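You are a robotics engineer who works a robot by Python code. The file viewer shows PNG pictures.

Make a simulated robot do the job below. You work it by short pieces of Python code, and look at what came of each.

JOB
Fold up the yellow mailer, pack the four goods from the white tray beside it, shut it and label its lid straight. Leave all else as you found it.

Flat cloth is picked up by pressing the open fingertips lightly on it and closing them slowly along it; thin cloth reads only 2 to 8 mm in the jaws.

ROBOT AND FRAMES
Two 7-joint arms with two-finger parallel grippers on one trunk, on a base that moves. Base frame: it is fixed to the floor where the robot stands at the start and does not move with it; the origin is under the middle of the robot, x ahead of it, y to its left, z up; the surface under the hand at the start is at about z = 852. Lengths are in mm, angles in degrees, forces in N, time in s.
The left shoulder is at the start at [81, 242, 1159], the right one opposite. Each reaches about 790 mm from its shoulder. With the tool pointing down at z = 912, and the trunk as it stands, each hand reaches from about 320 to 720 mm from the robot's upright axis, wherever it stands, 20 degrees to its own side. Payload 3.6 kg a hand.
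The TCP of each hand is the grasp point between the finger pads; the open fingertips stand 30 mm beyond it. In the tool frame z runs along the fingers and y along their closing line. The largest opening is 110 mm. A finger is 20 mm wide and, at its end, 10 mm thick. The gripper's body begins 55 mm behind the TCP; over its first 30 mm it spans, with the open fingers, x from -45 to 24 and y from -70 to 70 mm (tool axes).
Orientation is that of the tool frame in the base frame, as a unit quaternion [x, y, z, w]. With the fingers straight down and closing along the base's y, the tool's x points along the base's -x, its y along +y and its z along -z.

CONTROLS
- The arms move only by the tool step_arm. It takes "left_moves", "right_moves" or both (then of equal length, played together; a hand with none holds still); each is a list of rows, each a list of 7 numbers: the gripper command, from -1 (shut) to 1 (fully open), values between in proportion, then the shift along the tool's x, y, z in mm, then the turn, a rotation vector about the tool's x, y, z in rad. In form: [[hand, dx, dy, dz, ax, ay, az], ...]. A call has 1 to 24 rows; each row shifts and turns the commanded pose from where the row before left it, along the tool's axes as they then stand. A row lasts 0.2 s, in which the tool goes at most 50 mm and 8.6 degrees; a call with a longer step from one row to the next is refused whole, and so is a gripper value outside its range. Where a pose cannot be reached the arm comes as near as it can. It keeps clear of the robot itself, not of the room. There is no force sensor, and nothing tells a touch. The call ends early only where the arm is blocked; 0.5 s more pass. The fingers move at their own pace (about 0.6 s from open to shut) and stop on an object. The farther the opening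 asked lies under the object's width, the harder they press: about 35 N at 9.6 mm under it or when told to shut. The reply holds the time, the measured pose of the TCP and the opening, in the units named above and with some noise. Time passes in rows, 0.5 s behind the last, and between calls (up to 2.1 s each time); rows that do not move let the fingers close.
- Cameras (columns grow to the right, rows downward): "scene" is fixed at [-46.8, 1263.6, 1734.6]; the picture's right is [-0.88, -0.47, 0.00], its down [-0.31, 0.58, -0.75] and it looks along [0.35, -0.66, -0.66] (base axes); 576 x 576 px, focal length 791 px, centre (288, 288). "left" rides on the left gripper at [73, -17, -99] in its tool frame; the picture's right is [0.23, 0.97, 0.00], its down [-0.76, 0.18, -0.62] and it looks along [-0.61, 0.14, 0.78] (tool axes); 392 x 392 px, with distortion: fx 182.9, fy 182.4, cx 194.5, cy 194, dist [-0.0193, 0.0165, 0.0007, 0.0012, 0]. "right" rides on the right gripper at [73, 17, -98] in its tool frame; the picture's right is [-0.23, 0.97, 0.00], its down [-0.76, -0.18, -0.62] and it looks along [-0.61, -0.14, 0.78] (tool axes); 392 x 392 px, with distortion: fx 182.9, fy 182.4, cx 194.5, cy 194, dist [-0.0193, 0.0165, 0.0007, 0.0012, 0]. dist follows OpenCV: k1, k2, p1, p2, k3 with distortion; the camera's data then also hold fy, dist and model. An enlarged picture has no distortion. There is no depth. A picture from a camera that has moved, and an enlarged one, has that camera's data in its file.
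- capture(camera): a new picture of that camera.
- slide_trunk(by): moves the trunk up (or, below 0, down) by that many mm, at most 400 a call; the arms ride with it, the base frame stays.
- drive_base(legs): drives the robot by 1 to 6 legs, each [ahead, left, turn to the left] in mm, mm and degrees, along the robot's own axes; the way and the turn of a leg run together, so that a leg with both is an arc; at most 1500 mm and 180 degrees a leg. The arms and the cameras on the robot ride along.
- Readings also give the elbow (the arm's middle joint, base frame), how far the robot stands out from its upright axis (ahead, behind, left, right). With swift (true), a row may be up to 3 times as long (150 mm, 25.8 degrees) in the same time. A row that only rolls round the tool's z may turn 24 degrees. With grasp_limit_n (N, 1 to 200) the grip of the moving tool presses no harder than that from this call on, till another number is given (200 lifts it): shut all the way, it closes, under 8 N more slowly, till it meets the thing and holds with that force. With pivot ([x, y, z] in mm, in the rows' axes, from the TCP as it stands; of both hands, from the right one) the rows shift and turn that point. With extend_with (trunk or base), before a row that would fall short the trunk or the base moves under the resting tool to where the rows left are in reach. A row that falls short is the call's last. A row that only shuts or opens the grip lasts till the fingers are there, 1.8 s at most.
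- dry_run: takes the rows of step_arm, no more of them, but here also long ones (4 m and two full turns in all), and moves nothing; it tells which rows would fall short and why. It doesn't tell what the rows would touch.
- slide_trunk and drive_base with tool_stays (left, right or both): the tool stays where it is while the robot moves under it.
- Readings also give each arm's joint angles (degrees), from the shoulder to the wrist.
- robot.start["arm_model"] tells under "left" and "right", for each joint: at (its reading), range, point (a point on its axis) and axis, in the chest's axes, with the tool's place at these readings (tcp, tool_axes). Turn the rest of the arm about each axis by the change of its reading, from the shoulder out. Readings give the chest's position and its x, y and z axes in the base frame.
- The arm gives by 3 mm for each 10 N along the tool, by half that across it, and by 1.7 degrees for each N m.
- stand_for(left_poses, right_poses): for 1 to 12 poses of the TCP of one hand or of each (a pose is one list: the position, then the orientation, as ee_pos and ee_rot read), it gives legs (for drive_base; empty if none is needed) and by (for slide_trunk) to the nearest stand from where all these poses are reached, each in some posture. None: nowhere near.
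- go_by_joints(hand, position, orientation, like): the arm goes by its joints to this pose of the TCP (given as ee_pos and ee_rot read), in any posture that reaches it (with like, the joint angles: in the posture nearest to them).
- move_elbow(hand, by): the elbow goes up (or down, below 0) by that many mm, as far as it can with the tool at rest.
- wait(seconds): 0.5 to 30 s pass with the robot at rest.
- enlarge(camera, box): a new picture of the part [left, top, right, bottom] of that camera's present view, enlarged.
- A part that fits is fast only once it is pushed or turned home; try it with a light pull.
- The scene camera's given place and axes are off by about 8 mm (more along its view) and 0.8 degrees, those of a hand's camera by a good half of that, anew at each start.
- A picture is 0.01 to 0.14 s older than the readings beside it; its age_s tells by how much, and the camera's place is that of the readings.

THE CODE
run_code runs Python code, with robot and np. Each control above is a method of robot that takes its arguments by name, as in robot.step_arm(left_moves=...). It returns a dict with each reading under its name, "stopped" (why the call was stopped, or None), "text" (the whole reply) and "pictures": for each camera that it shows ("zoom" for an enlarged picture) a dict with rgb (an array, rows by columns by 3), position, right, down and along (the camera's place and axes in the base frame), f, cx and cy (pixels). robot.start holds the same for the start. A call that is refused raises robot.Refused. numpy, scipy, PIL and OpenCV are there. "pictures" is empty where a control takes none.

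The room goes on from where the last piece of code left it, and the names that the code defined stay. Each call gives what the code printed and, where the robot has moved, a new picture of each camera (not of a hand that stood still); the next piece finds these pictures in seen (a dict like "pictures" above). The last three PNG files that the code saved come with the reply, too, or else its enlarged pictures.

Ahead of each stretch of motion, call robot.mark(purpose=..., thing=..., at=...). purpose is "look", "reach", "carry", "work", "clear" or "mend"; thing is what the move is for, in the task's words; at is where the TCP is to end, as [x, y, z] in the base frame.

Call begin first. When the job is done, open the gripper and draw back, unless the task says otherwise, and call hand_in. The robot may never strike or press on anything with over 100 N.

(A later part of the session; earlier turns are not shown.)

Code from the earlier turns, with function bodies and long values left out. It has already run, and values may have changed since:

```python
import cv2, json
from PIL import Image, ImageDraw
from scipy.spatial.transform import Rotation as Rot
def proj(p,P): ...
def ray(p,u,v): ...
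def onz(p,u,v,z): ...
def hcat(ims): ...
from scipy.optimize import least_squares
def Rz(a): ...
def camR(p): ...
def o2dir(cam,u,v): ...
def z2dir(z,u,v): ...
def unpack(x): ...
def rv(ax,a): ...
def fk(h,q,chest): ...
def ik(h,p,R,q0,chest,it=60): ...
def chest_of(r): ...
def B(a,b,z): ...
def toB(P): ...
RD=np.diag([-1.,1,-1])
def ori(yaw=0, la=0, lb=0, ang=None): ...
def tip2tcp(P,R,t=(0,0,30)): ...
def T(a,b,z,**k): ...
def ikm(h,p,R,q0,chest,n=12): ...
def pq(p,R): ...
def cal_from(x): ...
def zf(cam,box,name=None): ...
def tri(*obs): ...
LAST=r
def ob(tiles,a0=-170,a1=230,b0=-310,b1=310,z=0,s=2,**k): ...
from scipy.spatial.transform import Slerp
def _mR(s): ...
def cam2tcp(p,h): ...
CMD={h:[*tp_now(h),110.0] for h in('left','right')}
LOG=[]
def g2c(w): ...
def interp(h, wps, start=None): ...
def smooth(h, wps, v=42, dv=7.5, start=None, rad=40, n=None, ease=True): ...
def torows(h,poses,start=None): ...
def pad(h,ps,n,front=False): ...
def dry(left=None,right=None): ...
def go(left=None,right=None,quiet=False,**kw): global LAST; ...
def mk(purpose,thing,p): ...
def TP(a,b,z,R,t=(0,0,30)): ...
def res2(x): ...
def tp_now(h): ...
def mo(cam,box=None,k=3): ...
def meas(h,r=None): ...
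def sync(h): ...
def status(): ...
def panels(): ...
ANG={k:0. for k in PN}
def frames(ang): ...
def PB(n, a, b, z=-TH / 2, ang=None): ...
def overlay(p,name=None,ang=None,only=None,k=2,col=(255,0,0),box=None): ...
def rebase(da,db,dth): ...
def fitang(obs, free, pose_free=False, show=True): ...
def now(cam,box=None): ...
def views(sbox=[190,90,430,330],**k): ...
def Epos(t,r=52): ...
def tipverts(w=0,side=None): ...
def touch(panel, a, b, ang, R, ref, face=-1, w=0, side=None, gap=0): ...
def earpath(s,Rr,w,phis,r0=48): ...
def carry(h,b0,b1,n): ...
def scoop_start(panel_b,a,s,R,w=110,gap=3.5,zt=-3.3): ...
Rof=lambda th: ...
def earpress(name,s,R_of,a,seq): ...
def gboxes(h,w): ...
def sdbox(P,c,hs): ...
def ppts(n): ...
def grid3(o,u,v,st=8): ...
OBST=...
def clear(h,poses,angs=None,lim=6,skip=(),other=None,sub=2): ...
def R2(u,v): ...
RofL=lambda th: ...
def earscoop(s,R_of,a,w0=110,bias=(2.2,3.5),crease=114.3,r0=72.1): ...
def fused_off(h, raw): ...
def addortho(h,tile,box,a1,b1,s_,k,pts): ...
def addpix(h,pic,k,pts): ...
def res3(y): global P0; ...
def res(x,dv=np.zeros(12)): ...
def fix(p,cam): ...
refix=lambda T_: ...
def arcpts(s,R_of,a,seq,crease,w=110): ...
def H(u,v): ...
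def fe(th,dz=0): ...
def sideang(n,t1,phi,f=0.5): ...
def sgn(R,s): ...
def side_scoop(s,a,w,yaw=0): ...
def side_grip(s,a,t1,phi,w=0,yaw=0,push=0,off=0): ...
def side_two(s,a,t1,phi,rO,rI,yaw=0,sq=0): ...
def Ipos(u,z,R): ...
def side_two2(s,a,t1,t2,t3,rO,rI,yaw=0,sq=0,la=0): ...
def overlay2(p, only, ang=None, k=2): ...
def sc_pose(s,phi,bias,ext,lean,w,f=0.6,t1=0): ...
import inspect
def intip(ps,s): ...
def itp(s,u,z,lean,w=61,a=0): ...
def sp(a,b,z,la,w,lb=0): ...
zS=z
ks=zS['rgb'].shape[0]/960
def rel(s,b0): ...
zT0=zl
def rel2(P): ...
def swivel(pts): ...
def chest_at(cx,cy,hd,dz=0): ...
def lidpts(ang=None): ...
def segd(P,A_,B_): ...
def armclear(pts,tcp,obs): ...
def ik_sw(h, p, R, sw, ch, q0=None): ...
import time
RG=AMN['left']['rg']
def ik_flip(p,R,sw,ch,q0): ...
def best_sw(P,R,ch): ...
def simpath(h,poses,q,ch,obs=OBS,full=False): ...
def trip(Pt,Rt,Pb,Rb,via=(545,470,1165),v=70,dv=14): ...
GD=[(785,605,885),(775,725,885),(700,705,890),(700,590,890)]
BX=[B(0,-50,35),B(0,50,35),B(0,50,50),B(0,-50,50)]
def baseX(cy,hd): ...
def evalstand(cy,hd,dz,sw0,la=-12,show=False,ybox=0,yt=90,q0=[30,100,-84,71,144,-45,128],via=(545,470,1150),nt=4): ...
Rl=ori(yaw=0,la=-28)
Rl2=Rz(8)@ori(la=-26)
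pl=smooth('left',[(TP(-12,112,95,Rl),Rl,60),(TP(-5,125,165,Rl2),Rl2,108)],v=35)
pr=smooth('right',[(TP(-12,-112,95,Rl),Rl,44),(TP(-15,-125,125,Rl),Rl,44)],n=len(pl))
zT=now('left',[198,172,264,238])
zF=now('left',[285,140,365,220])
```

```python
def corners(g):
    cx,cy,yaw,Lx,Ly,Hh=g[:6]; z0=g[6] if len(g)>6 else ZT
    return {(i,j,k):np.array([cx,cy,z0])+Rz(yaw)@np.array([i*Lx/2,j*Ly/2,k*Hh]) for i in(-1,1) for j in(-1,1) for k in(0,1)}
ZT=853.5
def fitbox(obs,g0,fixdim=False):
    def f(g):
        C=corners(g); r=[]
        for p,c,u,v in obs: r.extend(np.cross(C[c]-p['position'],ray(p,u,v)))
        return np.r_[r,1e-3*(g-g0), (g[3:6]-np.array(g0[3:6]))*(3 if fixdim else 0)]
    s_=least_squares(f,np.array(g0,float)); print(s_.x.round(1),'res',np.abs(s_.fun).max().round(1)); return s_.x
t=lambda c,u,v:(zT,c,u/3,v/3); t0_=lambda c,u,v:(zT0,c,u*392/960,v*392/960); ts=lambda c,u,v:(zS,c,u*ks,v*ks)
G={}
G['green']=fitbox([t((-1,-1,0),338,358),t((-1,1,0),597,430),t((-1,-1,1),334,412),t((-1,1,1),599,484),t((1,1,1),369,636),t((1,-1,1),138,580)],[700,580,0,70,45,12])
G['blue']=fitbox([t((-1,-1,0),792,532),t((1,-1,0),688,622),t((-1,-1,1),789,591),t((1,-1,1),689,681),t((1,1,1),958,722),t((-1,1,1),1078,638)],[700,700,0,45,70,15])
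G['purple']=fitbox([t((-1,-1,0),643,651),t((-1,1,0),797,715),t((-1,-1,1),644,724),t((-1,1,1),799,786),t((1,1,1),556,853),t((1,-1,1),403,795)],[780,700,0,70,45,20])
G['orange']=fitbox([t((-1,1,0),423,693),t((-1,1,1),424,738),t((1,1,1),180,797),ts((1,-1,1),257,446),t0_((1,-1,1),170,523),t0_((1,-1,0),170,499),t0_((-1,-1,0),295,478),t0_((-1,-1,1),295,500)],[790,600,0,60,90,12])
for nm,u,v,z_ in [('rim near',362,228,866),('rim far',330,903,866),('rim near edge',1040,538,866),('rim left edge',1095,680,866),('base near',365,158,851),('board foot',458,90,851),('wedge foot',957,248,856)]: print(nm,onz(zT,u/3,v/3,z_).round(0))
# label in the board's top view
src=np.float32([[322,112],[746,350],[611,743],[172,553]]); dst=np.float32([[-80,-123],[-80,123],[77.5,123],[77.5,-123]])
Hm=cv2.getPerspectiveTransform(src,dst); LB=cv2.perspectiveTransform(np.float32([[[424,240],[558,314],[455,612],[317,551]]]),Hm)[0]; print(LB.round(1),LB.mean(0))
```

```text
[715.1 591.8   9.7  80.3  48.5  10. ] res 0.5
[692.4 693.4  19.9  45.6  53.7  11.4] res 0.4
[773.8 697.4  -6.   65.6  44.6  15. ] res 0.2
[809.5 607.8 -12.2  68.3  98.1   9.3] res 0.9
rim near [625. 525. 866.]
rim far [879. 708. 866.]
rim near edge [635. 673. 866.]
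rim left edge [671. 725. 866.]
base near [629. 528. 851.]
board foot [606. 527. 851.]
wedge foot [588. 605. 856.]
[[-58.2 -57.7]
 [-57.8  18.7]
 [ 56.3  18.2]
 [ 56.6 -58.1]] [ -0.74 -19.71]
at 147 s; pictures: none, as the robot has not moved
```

```python
OBST['boardb']=np.array([(588+(548-588)*t-0.06*(y-605),y,856+(1095-856)*t) for t in np.linspace(0,1,14) for y in np.linspace(605,850,14)])
OBS={'board':np.vstack([OBST['board'][::2],OBST['boardb']]),'lid':lidpts()[::2]}
LEAN={'green':-10,'purple':-15,'orange':-18,'blue':0}; SLOT={'green':(28,60),'purple':(-36,-45),'orange':(36,-36),'blue':(-44,56)}
def gpose(n,w=60,dz=0):
    g=G[n]; R=ori(la=LEAN[n],ang=g[2]); return (tip2tcp(np.array([g[0],g[1],ZT+1+10*abs(np.sin(np.radians(LEAN[n])))+dz]),R,(0,0,30)),R,w)
def bpose(n,w=60,dz=0):
    R=ori(la=LEAN[n]); return (TP(*SLOT[n],1+10*abs(np.sin(np.radians(LEAN[n])))+dz,R),R,w)
def trip(A_,B_,via=(560,470,1150),v=70,dv=14,w=50,**k):
    Pt,Rt=A_[:2]; Pb,Rb=B_[:2]; sl=Slerp([0,1],Rot.from_matrix([Rt,Rb])); Rm=lambda t: sl([t]).as_matrix()[0]
    return [(Pt+[0,0,50],Rt,w),((Pt[0]*.8+via[0]*.2,(Pt[1]+via[1])/2,1090),Rm(.15),w),(np.array(via,float),Rm(.5),w),((Pb[0]*.6+170,Pb[1]*.6+140,1085),Rm(.9),w),(Pb+[-8,0,85],Rb,w),(Pb,Rb,w)]
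def evalstand(cy,hd,dz,sw0,order=('green','purple','orange','blue'),show=False,q0=[80,50,-125,60,145,-60,40],via=(560,470,1150),cx=None):
    ch=chest_at(baseX(cy,hd) if cx is None else cx,cy,hd,dz); A_=gpose(order[0])
    q,c,pts=ik_sw('left',A_[0],A_[1],sw0,ch,q0); ps=[]
    if c>0.3: return None
    for i,n in enumerate(order):
        ps+=smooth('left',trip(gpose(n),bpose(n),via),v=70,dv=14,start=gpose(n),rad=50,ease=False)
        if i<len(order)-1: m=order[i+1]; ps+=smooth('left',trip(gpose(m),bpose(n),via)[::-1][1:]+[gpose(m)],v=70,dv=14,start=bpose(n),rad=50,ease=False)
    o=simpath('left',ps,q,ch,OBS)
    if show:
        for p_,o_ in zip(ps,o): print(p_[0].round(0),'e %.1f'%o_[0],o_[4].round(0),o_[5].round(0),[int(v) for v in o_[6].values()])
    k=np.argmin([a[2] for a in o])
    return float(round(max(a[0] for a in o),1)),int(min(a[6]['board'] for a in o)),int(min(a[6]['lid'] for a in o)),round(o[k][2]),o[k][3],q.round(0)
t0=time.time()
for dz in (120,180,240):
  for cy,hd in [(480,-30),(540,-30),(420,-45),(480,-45),(540,-45),(420,-60),(480,-60),(540,-60)]:
    for sw0 in (40,65):
        print(cy,hd,dz,sw0,round(baseX(cy,hd)),evalstand(cy,hd,dz,sw0))
print(time.time()-t0)
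```

```text
480 -30 120 40 43 (0.2, 25, 25, 2, 3, array([ 106.,   48., -144.,   80.,  105.,  -45.,   85.]))
480 -30 120 65 43 (0.2, 19, 6, 4, 2, array([  91.,   56., -117.,   81.,   95.,  -61.,   88.]))
540 -30 120 40 47 (74.9, -38, 29, 2, 2, array([ 105.,   39., -144.,   78.,  108.,  -46.,   90.]))
540 -30 120 65 47 (75.0, -38, 21, 2, 2, array([  92.,   47., -118.,   78.,   97.,  -62.,   95.]))
420 -45 120 40 22 None
420 -45 120 65 22 (77.2, -46, -17, 2, 7, array([ 34.,  85., -59.,  86.,  93., -58.,  76.]))
480 -45 120 40 26 None
480 -45 120 65 26 (0.2, 30, -11, 2, 7, array([  76.,   80., -101.,   88.,   91.,  -60.,   87.]))
540 -45 120 40 31 None
540 -45 120 65 31 (0.2, 36, -11, 2, 7, array([  86.,   72., -112.,   88.,   91.,  -61.,   95.]))
420 -60 120 40 23 (163.5, -50, -29, 2, 4, array([  64.,  104., -109.,   89.,  100.,  -35.,   66.]))
420 -60 120 65 23 (163.5, -50, -29, 2, 4, array([ 110.,  113., -134.,   89.,   91.,  -56.,   69.]))
480 -60 120 40 27 (91.7, -51, 6, 2, 4, array([ 36., 100., -81.,  93.,  94., -36.,  81.]))
480 -60 120 65 27 (128.7, -51, -22, 2, 4, array([ 112.,  107., -137.,   93.,   88.,  -58.,   81.]))
540 -60 120 40 32 (123.4, -49, 4, 2, 2, array([-12., 100., -33.,  95.,  91., -38.,  93.]))
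540 -60 120 65 32 (16.3, -49, 13, 2, 7, array([ 117.,   99., -144.,   95.,   87.,  -59.,   92.]))
480 -30 180 40 43 (0.2, 28, 27, 2, 3, array([  96.,   43., -143.,   71.,  106.,  -37.,   81.]))
480 -30 180 65 43 (0.2, 27, 13, 2, 2, array([  79.,   51., -111.,   71.,   92.,  -55.,   84.]))
540 -30 180 40 47 (93.2, -10, 29, 2, 2, array([  95.,   34., -144.,   68.,  108.,  -39.,   86.]))
540 -30 180 65 47 (91.0, -10, 29, 2, 2, array([  82.,   43., -114.,   68.,   93.,  -57.,   90.]))
420 -45 180 40 22 (4.7, 25, -12, 2, 7, array([  93.,   74., -140.,   76.,  100.,  -34.,   71.]))
420 -45 180 65 22 (4.7, 25, -12, 2, 7, array([ 33.,  77., -61.,  76.,  89., -52.,  73.]))
480 -45 180 40 26 (0.2, 51, 12, 2, 3, array([  96.,   67., -144.,   78.,   97.,  -35.,   83.]))
480 -45 180 65 26 (0.2, 51, 3, 2, 7, array([ 55.,  73., -85.,  78.,  87., -54.,  83.]))
540 -45 180 40 31 (0.2, 58, 25, 2, 3, array([  97.,   59., -144.,   78.,   97.,  -37.,   91.]))
540 -45 180 65 31 (0.2, 52, 1, 2, 7, array([  69.,   67., -100.,   78.,   87.,  -56.,   92.]))
420 -60 180 40 23 (35.4, -47, -11, 2, 4, array([  93.,   96., -144.,   80.,   99.,  -28.,   64.]))
420 -60 180 65 23 None
480 -60 180 40 27 (138.7, -50, 8, 2, 4, array([  95.,   91., -144.,   84.,   90.,  -32.,   81.]))
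480 -60 180 65 27 (129.7, -49, 9, 2, 1, array([-41.,  72.,  12.,  84.,  83., -53.,  79.]))
540 -60 180 40 32 (39.0, -50, -10, 2, 7, array([  97.,   84., -144.,   86.,   87.,  -35.,   93.]))
540 -60 180 65 32 (87.0, -47, 6, 2, 2, array([-19.,  78., -10.,  86.,  81., -55.,  90.]))
480 -30 240 40 43 (190.1, 6, -46, 2, 3, array([  82.,   38., -137.,   56.,  109.,  -35.,   73.]))
480 -30 240 65 43 (30.9, -5, 29, 2, 2, array([  69.,   44., -106.,   56.,   91.,  -49.,   77.]))
540 -30 240 40 47 (164.5, 13, -48, 2, 3, array([  83.,   30., -139.,   53.,  112.,  -37.,   78.]))
540 -30 240 65 47 (164.5, 13, -48, 2, 2, array([  72.,   36., -110.,   53.,   93.,  -51.,   82.]))
420 -45 240 40 22 (10.7, 24, 3, 2, 7, array([  66.,   67., -117.,   63.,  103.,  -31.,   63.]))
420 -45 240 65 22 (10.7, 24, 3, 2, 7, array([ 33.,  68., -65.,  63.,  88., -47.,  66.]))
480 -45 240 40 26 (0.2, 51, 15, 2, 7, array([  75.,   61., -126.,   65.,   98.,  -32.,   77.]))
480 -45 240 65 26 (0.2, 51, 13, 2, 7, array([ 47.,  64., -80.,  66.,  85., -48.,  77.]))
540 -45 240 40 31 (0.4, 53, 29, 2, 3, array([  80.,   54., -132.,   65.,   98.,  -33.,   85.]))
540 -45 240 65 31 (0.2, 50, 19, 2, 7, array([ 58.,  59., -93.,  65.,  85., -50.,  86.]))
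420 -60 240 40 23 (152.4, 5, -13, 2, 2, array([-16.,  77., -33.,  66.,  99., -29.,  58.]))
420 -60 240 65 23 (131.2, 4, -46, 2, 1, array([-27.,  65.,  -0.,  66.,  86., -45.,  59.]))
480 -60 240 40 27 (176.0, 40, 2, 2, 7, array([ 16.,  79., -66.,  72.,  90., -30.,  76.]))
480 -60 240 65 27 (116.6, -28, 2, 2, 7, array([-16.,  68., -13.,  72.,  81., -47.,  73.]))
540 -60 240 40 32 (25.2, -28, 23, 2, 7, array([  51.,   77., -102.,   74.,   86.,  -31.,   89.]))
540 -60 240 65 32 (135.4, -28, -7, 2, 2, array([  3.,  71., -34.,  74.,  78., -49.,  85.]))
12.386138916015625
at 147 s; pictures: none, as the robot has not moved
```

```python
def evalreal(cy,hd,dz,dsw=0,order=('green','purple','orange','blue'),show=False,via=(560,470,1150),ch=None,q=None):
    ch=ch or chest_at(baseX(cy,hd),cy,hd,dz); q=np.array(LAST['left_joint angles'] if q is None else q,float); p,R,pts,_=fk('left',q,ch)
    if dsw:
        q,c,pts=ik_sw('left',p,R,swivel(pts)-dsw,ch,q)
    A_=gpose(order[0]); ps=smooth('left',trip(A_,bpose(order[0]),via)[:3][::-1]+[A_],v=70,dv=14,start=(p,R,50),rad=50,ease=False)
    for i,n in enumerate(order):
        ps+=smooth('left',trip(gpose(n),bpose(n),via),v=70,dv=14,start=gpose(n),rad=50,ease=False)
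        if i<len(order)-1: m=order[i+1]; ps+=smooth('left',trip(gpose(m),bpose(n),via)[::-1][1:]+[gpose(m)],v=70,dv=14,start=bpose(n),rad=50,ease=False)
    o=simpath('left',ps,q,ch,OBS)
    if show:
        for p_,o_ in zip(ps,o): print(p_[0].round(0),'e %.1f'%o_[0],o_[4].round(0),o_[5].round(0),[int(v) for v in o_[6].values()])
    Qs=np.array([a[4] for a in o]); mg=np.minimum(Qs-RG[:,0],RG[:,1]-Qs).min(0)
    return float(round(max(a[0] for a in o),1)),int(min(a[6]['board'] for a in o)),int(min(a[6]['lid'] for a in o)),mg.round(0)
for dz in (180,220,260):
  for cy,hd in [(500,-36),(540,-36),(500,-43),(540,-43),(580,-43),(540,-50),(580,-50)]:
    for dsw in (0,20):
        print(cy,hd,dz,dsw,round(baseX(cy,hd)),evalreal(cy,hd,dz,dsw))
```

```text
500 -36 180 0 36 (0.2, 14, 6, array([63.,  8., 36., 14., 40., 43.,  2.]))
500 -36 180 20 36 (0.2, 34, 12, array([43.,  6., 22., 14., 41., 68.,  7.]))
540 -36 180 0 39 (31.5, 13, 16, array([66.,  2., 48., 16., 40., 29.,  2.]))
540 -36 180 20 39 (32.8, 18, 20, array([44.,  2., 27., 16., 39., 37.,  2.]))
500 -43 180 0 29 (0.2, 28, -2, array([30., 16.,  2., 11., 39., 43.,  2.]))
500 -43 180 20 29 (0.2, 41, 6, array([27., 14.,  2., 11., 39., 65.,  5.]))
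540 -43 180 0 32 (0.2, 27, 3, array([60., 10., 36., 13., 41., 43.,  2.]))
540 -43 180 20 32 (0.2, 42, 12, array([39.,  8., 10., 13., 41., 67.,  7.]))
580 -43 180 0 35 (12.2, 26, 14, array([66.,  2., 47., 13., 40., 39.,  2.]))
580 -43 180 20 35 (14.9, 32, 21, array([43.,  2., 25., 13., 40., 36.,  2.]))
540 -50 180 0 29 (0.2, 40, 2, array([23., 19.,  2.,  9., 42., 43.,  2.]))
540 -50 180 20 29 (0.2, 49, 8, array([23., 19.,  2.,  9., 42., 62.,  2.]))
580 -50 180 0 32 (0.2, 40, 4, array([56., 12., 26., 12., 41., 43.,  2.]))
580 -50 180 20 32 (0.2, 50, 12, array([31.,  9.,  2., 12., 41., 65.,  6.]))
500 -36 220 0 36 (0.2, 18, 20, array([68.,  4., 40., 13., 48., 41.,  2.]))
500 -36 220 20 36 (0.2, 36, 22, array([45.,  2., 18., 13., 43., 69.,  7.]))
540 -36 220 0 39 (45.7, 12, 29, array([68.,  2., 53., 15., 46., 31.,  2.]))
540 -36 220 20 39 (45.7, 12, 29, array([46.,  2., 27., 15., 46., 31.,  2.]))
500 -43 220 0 29 (0.2, 31, 8, array([34., 13.,  2., 11., 30., 44.,  2.]))
500 -43 220 20 29 (0.2, 43, 15, array([34., 11.,  2., 11., 30., 68.,  5.]))
540 -43 220 0 32 (0.2, 30, 16, array([68.,  3., 40., 13., 48., 44.,  2.]))
540 -43 220 20 32 (0.2, 44, 21, array([41.,  2.,  7., 13., 41., 68.,  7.]))
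580 -43 220 0 35 (67.5, 27, 24, array([68.,  2., 54., 15., 47., 31.,  2.]))
580 -43 220 20 35 (67.5, 27, 24, array([45.,  2., 22., 15., 47., 31.,  2.]))
540 -50 220 0 29 (0.2, 42, 11, array([33., 15.,  2.,  9., 33., 43.,  2.]))
540 -50 220 20 29 (0.2, 51, 16, array([33., 15.,  2.,  9., 33., 67.,  3.]))
580 -50 220 0 32 (3.1, 41, 14, array([50.,  2., 13., 11., 46., 43.,  2.]))
580 -50 220 20 32 (3.1, 51, 22, array([38.,  2.,  2., 11., 48., 61.,  2.]))
500 -36 260 0 36 (191.9, 18, -11, array([70.,  2., 43.,  2., 50., 33.,  2.]))
500 -36 260 20 36 (191.9, 17, -11, array([47.,  2., 14.,  2., 39., 34.,  2.]))
540 -36 260 0 39 (391.7, 17, -50, array([70.,  2.,  2.,  2.,  2., 29.,  6.]))
540 -36 260 20 39 (391.7, 17, -50, array([47.,  2.,  2.,  2.,  2., 29.,  8.]))
500 -43 260 0 29 (4.4, 25, 22, array([41.,  9.,  2., 10., 23., 44.,  2.]))
500 -43 260 20 29 (4.3, 25, 27, array([41.,  8.,  2., 10., 23., 68.,  4.]))
540 -43 260 0 32 (440.2, 5, -49, array([69.,  2.,  2.,  2.,  2., 24.,  2.]))
540 -43 260 20 32 (440.2, 5, -49, array([46.,  2.,  2.,  2.,  2., 24.,  2.]))
580 -43 260 0 35 (163.0, 28, -8, array([69.,  2., 44.,  2., 51., 26.,  5.]))
580 -43 260 20 35 (163.0, 29, -8, array([46.,  2., 16.,  2., 51., 26.,  7.]))
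540 -50 260 0 29 (0.2, 42, 19, array([41.,  9.,  2.,  9., 22., 44.,  2.]))
540 -50 260 20 29 (0.2, 49, 27, array([41., 10.,  2.,  9., 22., 68.,  3.]))
580 -50 260 0 32 (462.4, 36, -49, array([68.,  2.,  2.,  2.,  5., 22.,  2.]))
580 -50 260 20 32 (181.5, 36, -12, array([43.,  2.,  2.,  2., 41., 22.,  4.]))
at 147 s; pictures: none, as the robot has not moved
```

```python
def resync(r):
    global LAST
    LAST=r
    for h in('left','right'):
        p,R=meas(h); CMD[h]=[p,R,CMD[h][2]]
    LOG.append((r,{h:tp_now(h) for h in('left','right')}))
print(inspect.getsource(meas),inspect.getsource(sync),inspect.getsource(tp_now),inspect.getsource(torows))
mk('reach','goods in the white tray',CMD['left'][0]+[0,0,200])
r=robot.slide_trunk(by=200); print(r['stopped'],r['text']); resync(r); status()
im=now('left'); Image.fromarray(im['rgb']).resize((784,784),Image.BICUBIC).save('a.png')
print(proj(im,np.array([[630,515,865],[870,515,865],[870,730,865],[630,730,865.]])))
```

```text
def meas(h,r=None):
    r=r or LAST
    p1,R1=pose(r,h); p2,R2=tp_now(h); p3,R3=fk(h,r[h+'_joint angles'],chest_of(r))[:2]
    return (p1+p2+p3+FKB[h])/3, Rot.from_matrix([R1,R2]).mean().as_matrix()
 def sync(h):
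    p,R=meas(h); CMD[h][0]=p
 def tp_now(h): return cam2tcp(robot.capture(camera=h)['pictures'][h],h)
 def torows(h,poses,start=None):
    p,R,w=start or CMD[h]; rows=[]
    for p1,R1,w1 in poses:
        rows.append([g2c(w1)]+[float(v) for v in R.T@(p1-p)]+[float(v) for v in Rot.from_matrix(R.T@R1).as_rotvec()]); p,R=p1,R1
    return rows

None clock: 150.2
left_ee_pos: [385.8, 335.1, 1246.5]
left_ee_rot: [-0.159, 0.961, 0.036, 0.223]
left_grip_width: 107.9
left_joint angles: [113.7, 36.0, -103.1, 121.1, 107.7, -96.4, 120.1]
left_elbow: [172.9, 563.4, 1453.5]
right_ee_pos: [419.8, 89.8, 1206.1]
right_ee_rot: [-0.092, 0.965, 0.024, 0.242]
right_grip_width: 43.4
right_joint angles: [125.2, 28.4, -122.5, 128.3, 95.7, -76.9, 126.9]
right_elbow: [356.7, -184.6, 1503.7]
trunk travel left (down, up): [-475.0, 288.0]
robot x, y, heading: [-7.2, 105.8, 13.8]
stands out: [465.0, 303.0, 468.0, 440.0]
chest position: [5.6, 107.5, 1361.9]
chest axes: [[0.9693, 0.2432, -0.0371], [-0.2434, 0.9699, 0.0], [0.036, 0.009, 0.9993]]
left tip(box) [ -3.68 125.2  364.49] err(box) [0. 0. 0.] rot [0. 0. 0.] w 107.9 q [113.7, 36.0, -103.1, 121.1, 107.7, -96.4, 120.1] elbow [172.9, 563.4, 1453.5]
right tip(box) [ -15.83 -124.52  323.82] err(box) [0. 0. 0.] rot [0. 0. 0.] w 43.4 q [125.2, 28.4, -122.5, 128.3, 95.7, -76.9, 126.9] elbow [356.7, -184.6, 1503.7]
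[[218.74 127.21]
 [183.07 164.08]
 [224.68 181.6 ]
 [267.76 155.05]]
at 150 s; pictures: scene, right, left, a.png
```

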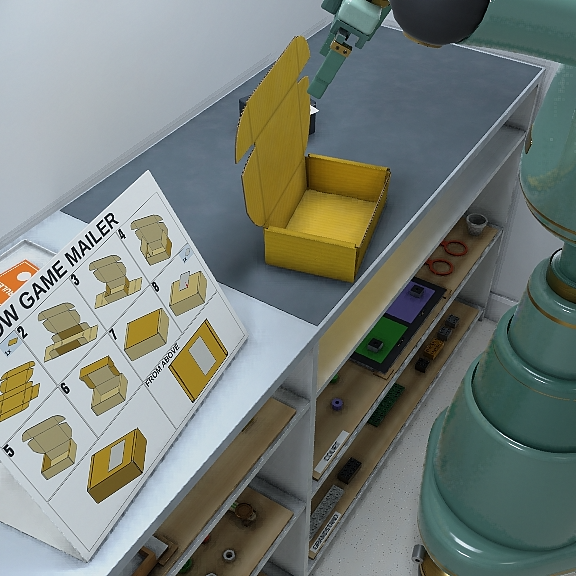

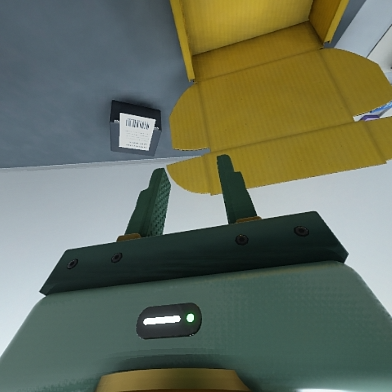

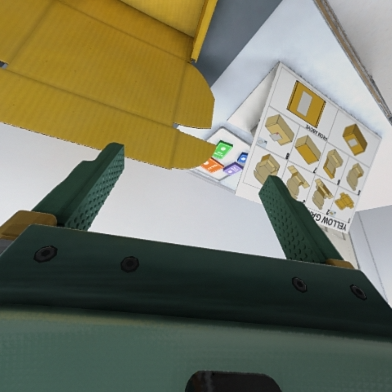

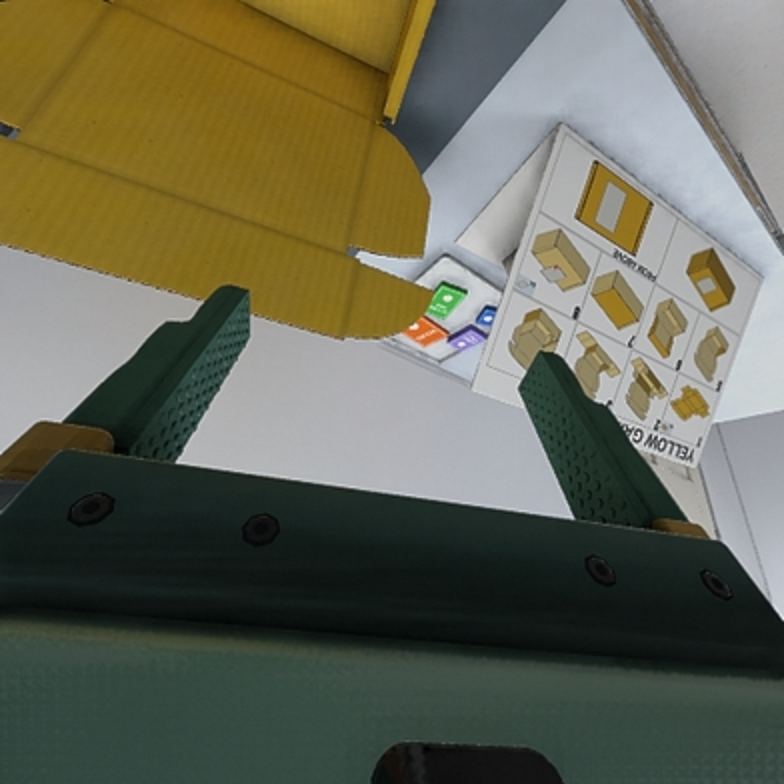

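```python
CH0=chest_of(LAST); _b=LAST['robot x, y, heading']
CREL=(Rz(-_b[2])@(CH0[0]-np.array([_b[0],_b[1],0])),Rz(-_b[2])@CH0[1]); print(CREL[0], swivel(fk('left',LAST['left_joint angles'],CH0)[2]))
for cy,hd in [(480,-43),(520,-43),(560,-43),(480,-50),(520,-50),(560,-50),(480,-57),(520,-57),(560,-57),(600,-57)]:
    for dsw in (0,12):
        print(cy,hd,dsw,round(baseX(cy,hd)),evalreal(cy,hd,0,dsw))
zT2=now('left',[190,122,256,188]); Image.fromarray(zT2['rgb']).resize((1176,1176),Image.BICUBIC).save('b.png')
sA=now('scene',[190,25,450,285]); overlay(sA,'a.png')
sB=now('scene',[295,140,395,240]); Image.fromarray(sB['rgb']).resize((1152,1152),Image.BICUBIC).save('c.png')
```

```text
[  12.84   -1.4  1361.9 ] 75.32026956635322
480 -43 0 27 (4.1, 4, 26, array([41., 14.,  2., 14., 23., 67., 11.]))
480 -43 12 27 (4.0, 4, 29, array([40., 12.,  2., 14., 22., 78., 14.]))
520 -43 0 30 (3.9, -4, 29, array([57.,  2., 25., 13., 42., 28.,  3.]))
520 -43 12 30 (3.9, -1, 29, array([42.,  2.,  2., 13., 35., 30.,  3.]))
560 -43 0 33 (33.1, 0, 29, array([57.,  2., 30.,  5., 43., 33.,  7.]))
560 -43 12 33 (33.1, 0, 29, array([46.,  2.,  9.,  5., 42., 33.,  7.]))
480 -50 0 25 (0.2, 37, 20, array([33., 23.,  2., 15., 14., 63.,  6.]))
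480 -50 12 25 (0.2, 40, 28, array([33., 23.,  2., 15., 14., 68.,  6.]))
520 -50 0 28 (0.2, 38, 24, array([39., 14.,  2., 18., 26., 65., 10.]))
520 -50 12 28 (0.2, 41, 29, array([37., 14.,  2., 18., 26., 76., 12.]))
560 -50 0 31 (470.5, 0, -47, array([53.,  2.,  2.,  2.,  2., 14., 10.]))
560 -50 12 31 (470.5, 0, -47, array([41.,  2.,  2.,  2.,  2., 14., 10.]))
480 -57 0 27 (0.2, -43, 11, array([ 3., 10.,  2.,  9.,  3., 32.,  2.]))
480 -57 12 27 (0.2, -43, 11, array([ 3., 10.,  2.,  9.,  3., 32.,  2.]))
520 -57 0 30 (0.2, 47, 20, array([35., 28.,  2., 12., 22., 60.,  2.]))
520 -57 12 30 (0.2, 48, 21, array([32., 28.,  2., 12., 22., 60.,  2.]))
560 -57 0 33 (0.2, 47, 23, array([35., 16.,  2., 16., 33., 63.,  8.]))
560 -57 12 33 (0.2, 49, 29, array([35., 16.,  2., 16., 33., 67.,  9.]))
600 -57 0 36 (167.3, 8, -2, array([40.,  7.,  2.,  2., 12., 15., 11.]))
600 -57 12 36 (167.3, 8, -2, array([40.,  7.,  2.,  2., 12., 15., 15.]))
at 150 s; pictures: b.png, a.png, c.png
```

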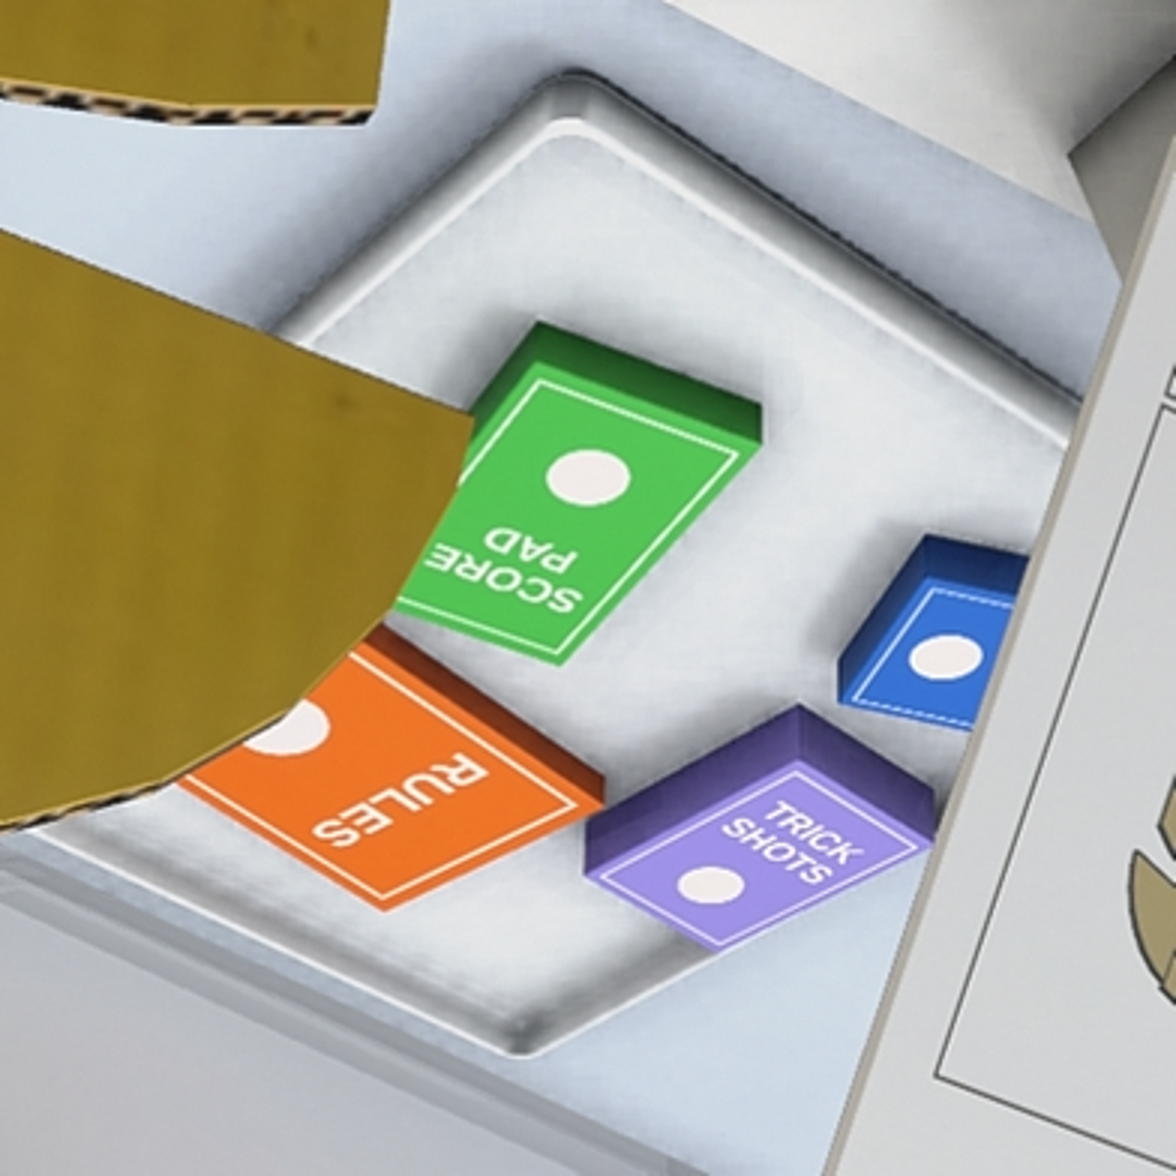

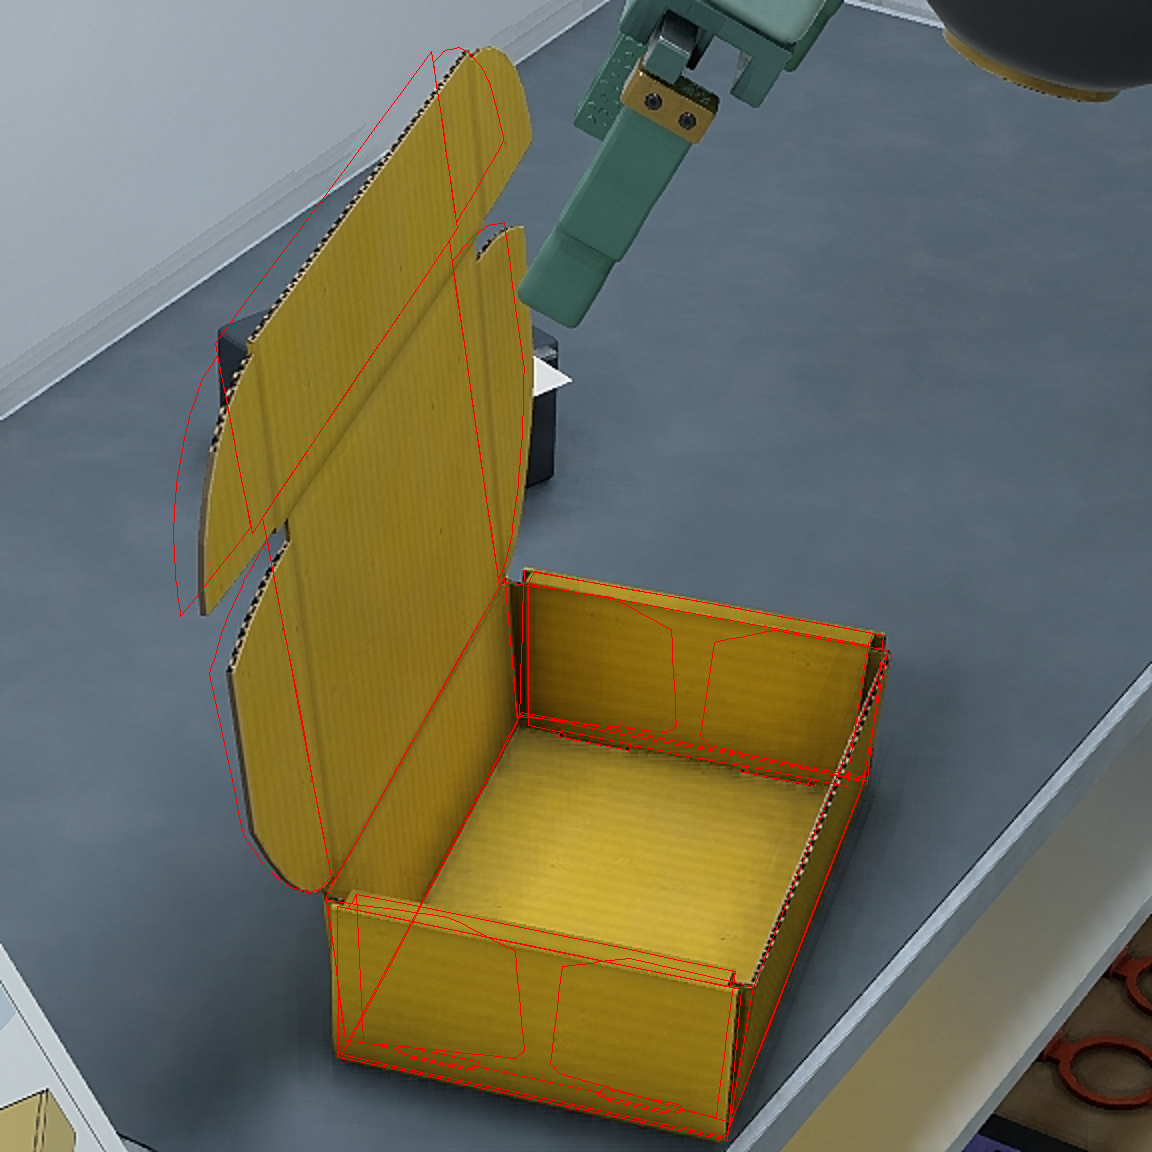

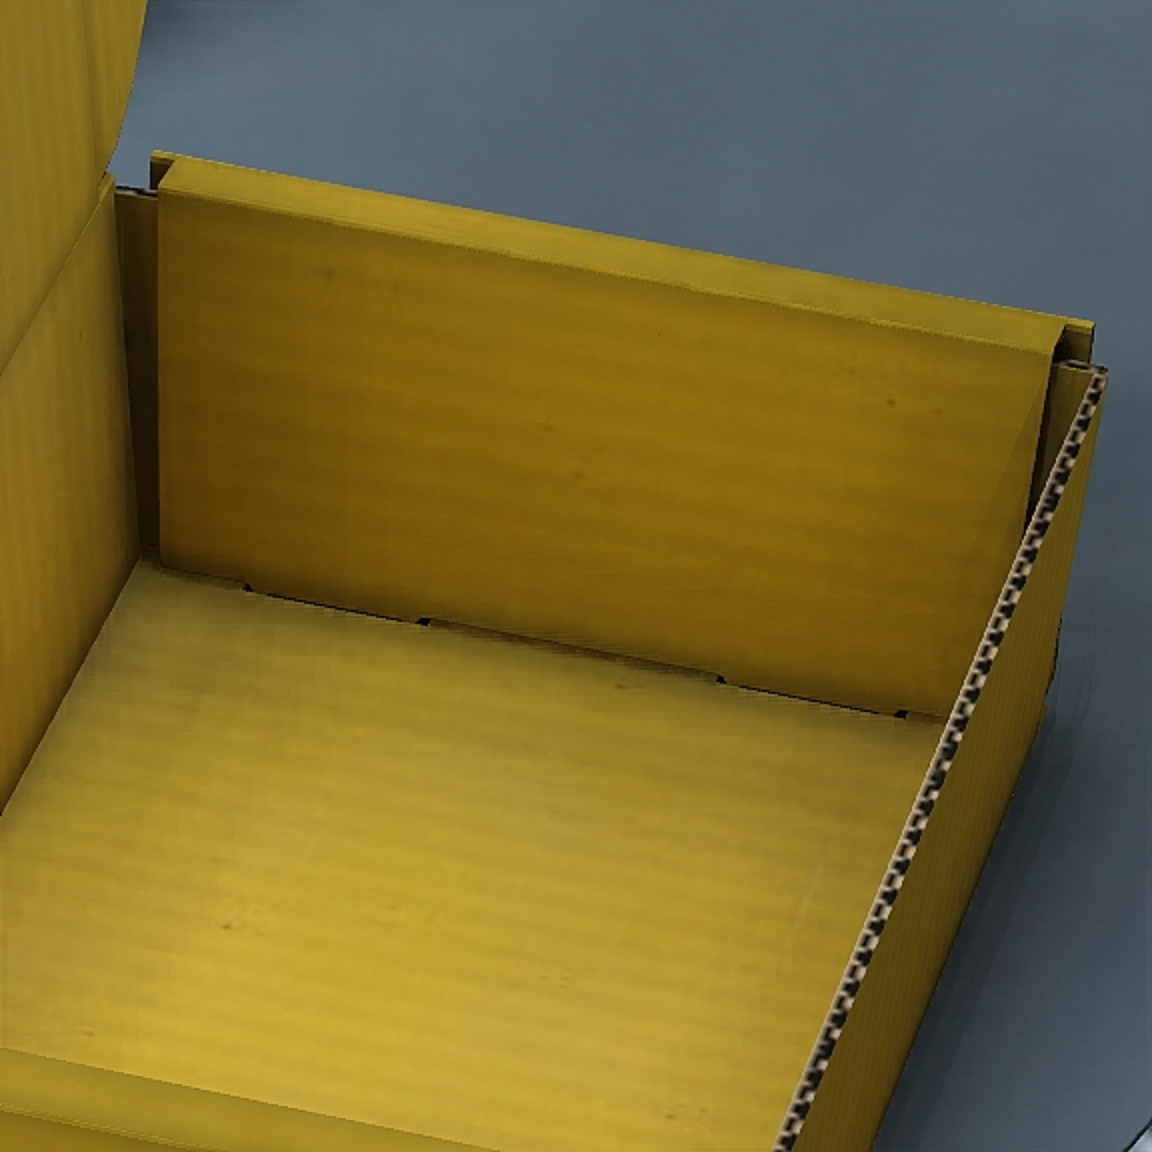

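```python
ANG.update(back=85.5,lid=-1.0,front=86.5); OBS['lid']=lidpts()[::2]
u=lambda c,a,b:(zT2,c,a/3,b/3)
GO={'green':[t((-1,-1,0),338,358),t((-1,1,0),597,430),t((-1,-1,1),334,412),t((-1,1,1),599,484),t((1,1,1),369,636),t((1,-1,1),138,580),u((-1,-1,0),538,321),u((-1,1,0),762,404),u((-1,-1,1),536,361),u((-1,1,1),762,446),u((1,1,1),562,666)],
'blue':[t((-1,-1,0),792,532),t((1,-1,0),688,622),t((-1,-1,1),789,591),t((1,-1,1),689,681),t((1,1,1),958,722),t((-1,1,1),1078,638),u((-1,-1,0),925,534),u((1,-1,0),838,661),u((-1,-1,1),927,577),u((1,-1,1),839,707)],
'purple':[t((-1,-1,0),643,651),t((-1,1,0),797,715),t((-1,-1,1),644,724),t((-1,1,1),799,786),t((1,1,1),556,853),t((1,-1,1),403,795),u((-1,-1,0),798,703),u((-1,-1,1),798,760),u((1,-1,1),585,875),u((1,1,1),717,953),u((-1,1,0),932,790),u((-1,1,1),935,847),u((1,-1,0),586,818)],
'orange':[t((-1,1,0),423,693),t((-1,1,1),424,738),t((1,1,1),180,797),ts((1,-1,1),257,446),t0_((1,-1,1),170,523),t0_((1,-1,0),170,499),t0_((-1,-1,0),295,478),t0_((-1,-1,1),295,500),u((-1,1,0),603,776),u((-1,1,1),604,810),u((1,1,1),385,912)]}
for n in GO: print(n,end=' '); fitbox(GO[n],list(G[n])+[ZT])
print('rim near',tri((zT,362/3,232/3),(zT2,568/3,128/3)),'rim far',tri((zT,330/3,901/3),(zT2,522/3,1054/3)))
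ZT=856
for n in GO: print(n,end=' '); G[n]=fitbox(GO[n],list(G[n]))
for cy,hd in [(500,-50),(515,-53),(530,-53),(540,-55)]: print(cy,hd,round(baseX(cy,hd)),evalreal(cy,hd,0,0))
```

```text
green [715.9 592.4   9.4  79.9  49.   10.1 852.9] res 0.6
blue [694.  694.9  19.7  45.4  54.   11.5 852.5] res 0.4
purple [776.1 699.2  -7.1  65.   45.7  15.6 851.9] res 0.5
orange [809.5 607.8 -12.3  68.1  98.2   8.9 854.1] res 0.7
rim near (array([633.42, 531.69, 860.53]), [0.4, 0.4]) rim far (array([889.12, 716.83, 861.19]), [0.7, 0.7])
green [712.7 590.1   9.4  79.4  48.7   9.3] res 0.9
blue [690.4 691.2  20.   45.2  53.3  10.6] res 1.0
purple [771.6 695.3  -6.8  64.8  45.1  14.5] res 1.2
orange [808.2 607.  -12.   68.4  97.4   7.7] res 1.3
500 -50 26 (0.2, 38, 7, array([37., 19.,  2., 16., 24., 64.,  9.]))
515 -53 28 (0.2, 42, 7, array([34., 21.,  2., 15., 25., 63.,  7.]))
530 -53 29 (0.2, 42, 8, array([37., 17.,  2., 17., 29., 64.,  9.]))
540 -55 30 (0.2, 44, 8, array([35., 18.,  2., 16., 31., 63.,  8.]))
at 150 s; pictures: none, as the robot has not moved
```

```python
ZT=853
for n in GO: G[n]=fitbox(GO[n],list(G[n]))
print([onz(im,a/2,b/2,851).round(0) for a,b in [(622,0),(700,130),(780,255)]])
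def arcleg(x1,y1,h1):
    x0,y0,h0=LAST['robot x, y, heading']; th=h1-h0; d=Rz(-h0-th/2)@np.array([x1-x0,y1-y0,0]); k=np.radians(th/2)/np.sin(np.radians(th/2))
    return [float(d[0]*k),float(d[1]*k),float(th)]
leg=arcleg(28,525,-53); print(leg)
x0,y0,h0=LAST['robot x, y, heading']; P=np.array([x0,y0,0.])
for i in range(20):
    hd=h0+leg[2]*(i+.5)/20; P=P+Rz(hd)@np.array([leg[0],leg[1],0])/20
    if i%3==1: print(P.round(0),round(hd),'gap',round(baseX(P[1],h0+leg[2]*(i+1)/20)+28-P[0]))
```

```text
[715.8 592.3   9.4  79.8  49.   10.1] res 0.6
[693.5 694.4  19.7  45.4  53.9  11.4] res 0.5
[774.9 698.1  -7.1  64.9  45.6  15.3] res 0.6
[810.3 608.2 -12.5  67.9  98.7   9.6] res 1.2
[array([330., 481., 851.]), array([344., 643., 851.]), array([362., 907., 851.])]
[-113.79733224745594, 430.7006271535237, -66.8]
[-26. 146.   0.] 9 gap 104
[-46. 210.   0.] -1 gap 155
[-54. 276.   0.] -11 gap 149
[-50. 343.   0.] -21 gap 125
[-35. 408.   0.] -31 gap 96
[ -9. 469.   0.] -41 gap 63
[ 28. 525.   0.] -51 gap 29
at 150 s; pictures: none, as the robot has not moved
```

```python
mk('reach','goods in the white tray',[400,255,1246])
r=robot.drive_base(legs=[leg]); print(r['stopped'],r['text']); resync(r); status()
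V=views([0,0,576,576])
```

```text
None clock: 153.6
left_ee_pos: [394.7, 260.7, 1248.0]
left_ee_rot: [0.39, 0.892, -0.092, 0.207]
left_grip_width: 107.9
left_joint angles: [113.8, 36.0, -103.0, 121.1, 107.8, -96.5, 120.1]
left_elbow: [515.9, 546.2, 1455.9]
right_ee_pos: [184.4, 127.9, 1206.4]
right_ee_rot: [0.449, 0.86, -0.112, 0.214]
right_grip_width: 43.4
right_joint angles: [125.3, 28.4, -122.4, 127.9, 96.5, -76.9, 126.2]
right_elbow: [-93.5, 76.6, 1505.6]
trunk travel left (down, up): [-475.0, 288.0]
robot x, y, heading: [23.9, 529.8, -51.7]
stands out: [464.0, 303.0, 469.0, 439.0]
chest position: [31.4, 514.4, 1362.3]
chest axes: [[0.6161, -0.7868, -0.0366], [0.7873, 0.6165, -0.0006], [0.0231, -0.0284, 0.9993]]
cut short: leg 1
left tip(box) [-15.09  36.57 365.56] err(box) [0. 0. 0.] rot [0. 0. 0.] w 107.9 q [113.8, 36.0, -103.0, 121.1, 107.8, -96.5, 120.1] elbow [515.9, 546.2, 1455.9]
right tip(box) [-247.86  -54.01  324.57] err(box) [0. 0. 0.] rot [0. 0. 0.] w 43.4 q [125.3, 28.4, -122.4, 127.9, 96.5, -76.9, 126.2] elbow [-93.5, 76.6, 1505.6]
at 154 s; pictures: scene, right, left, a.png, b.png, c.png
```

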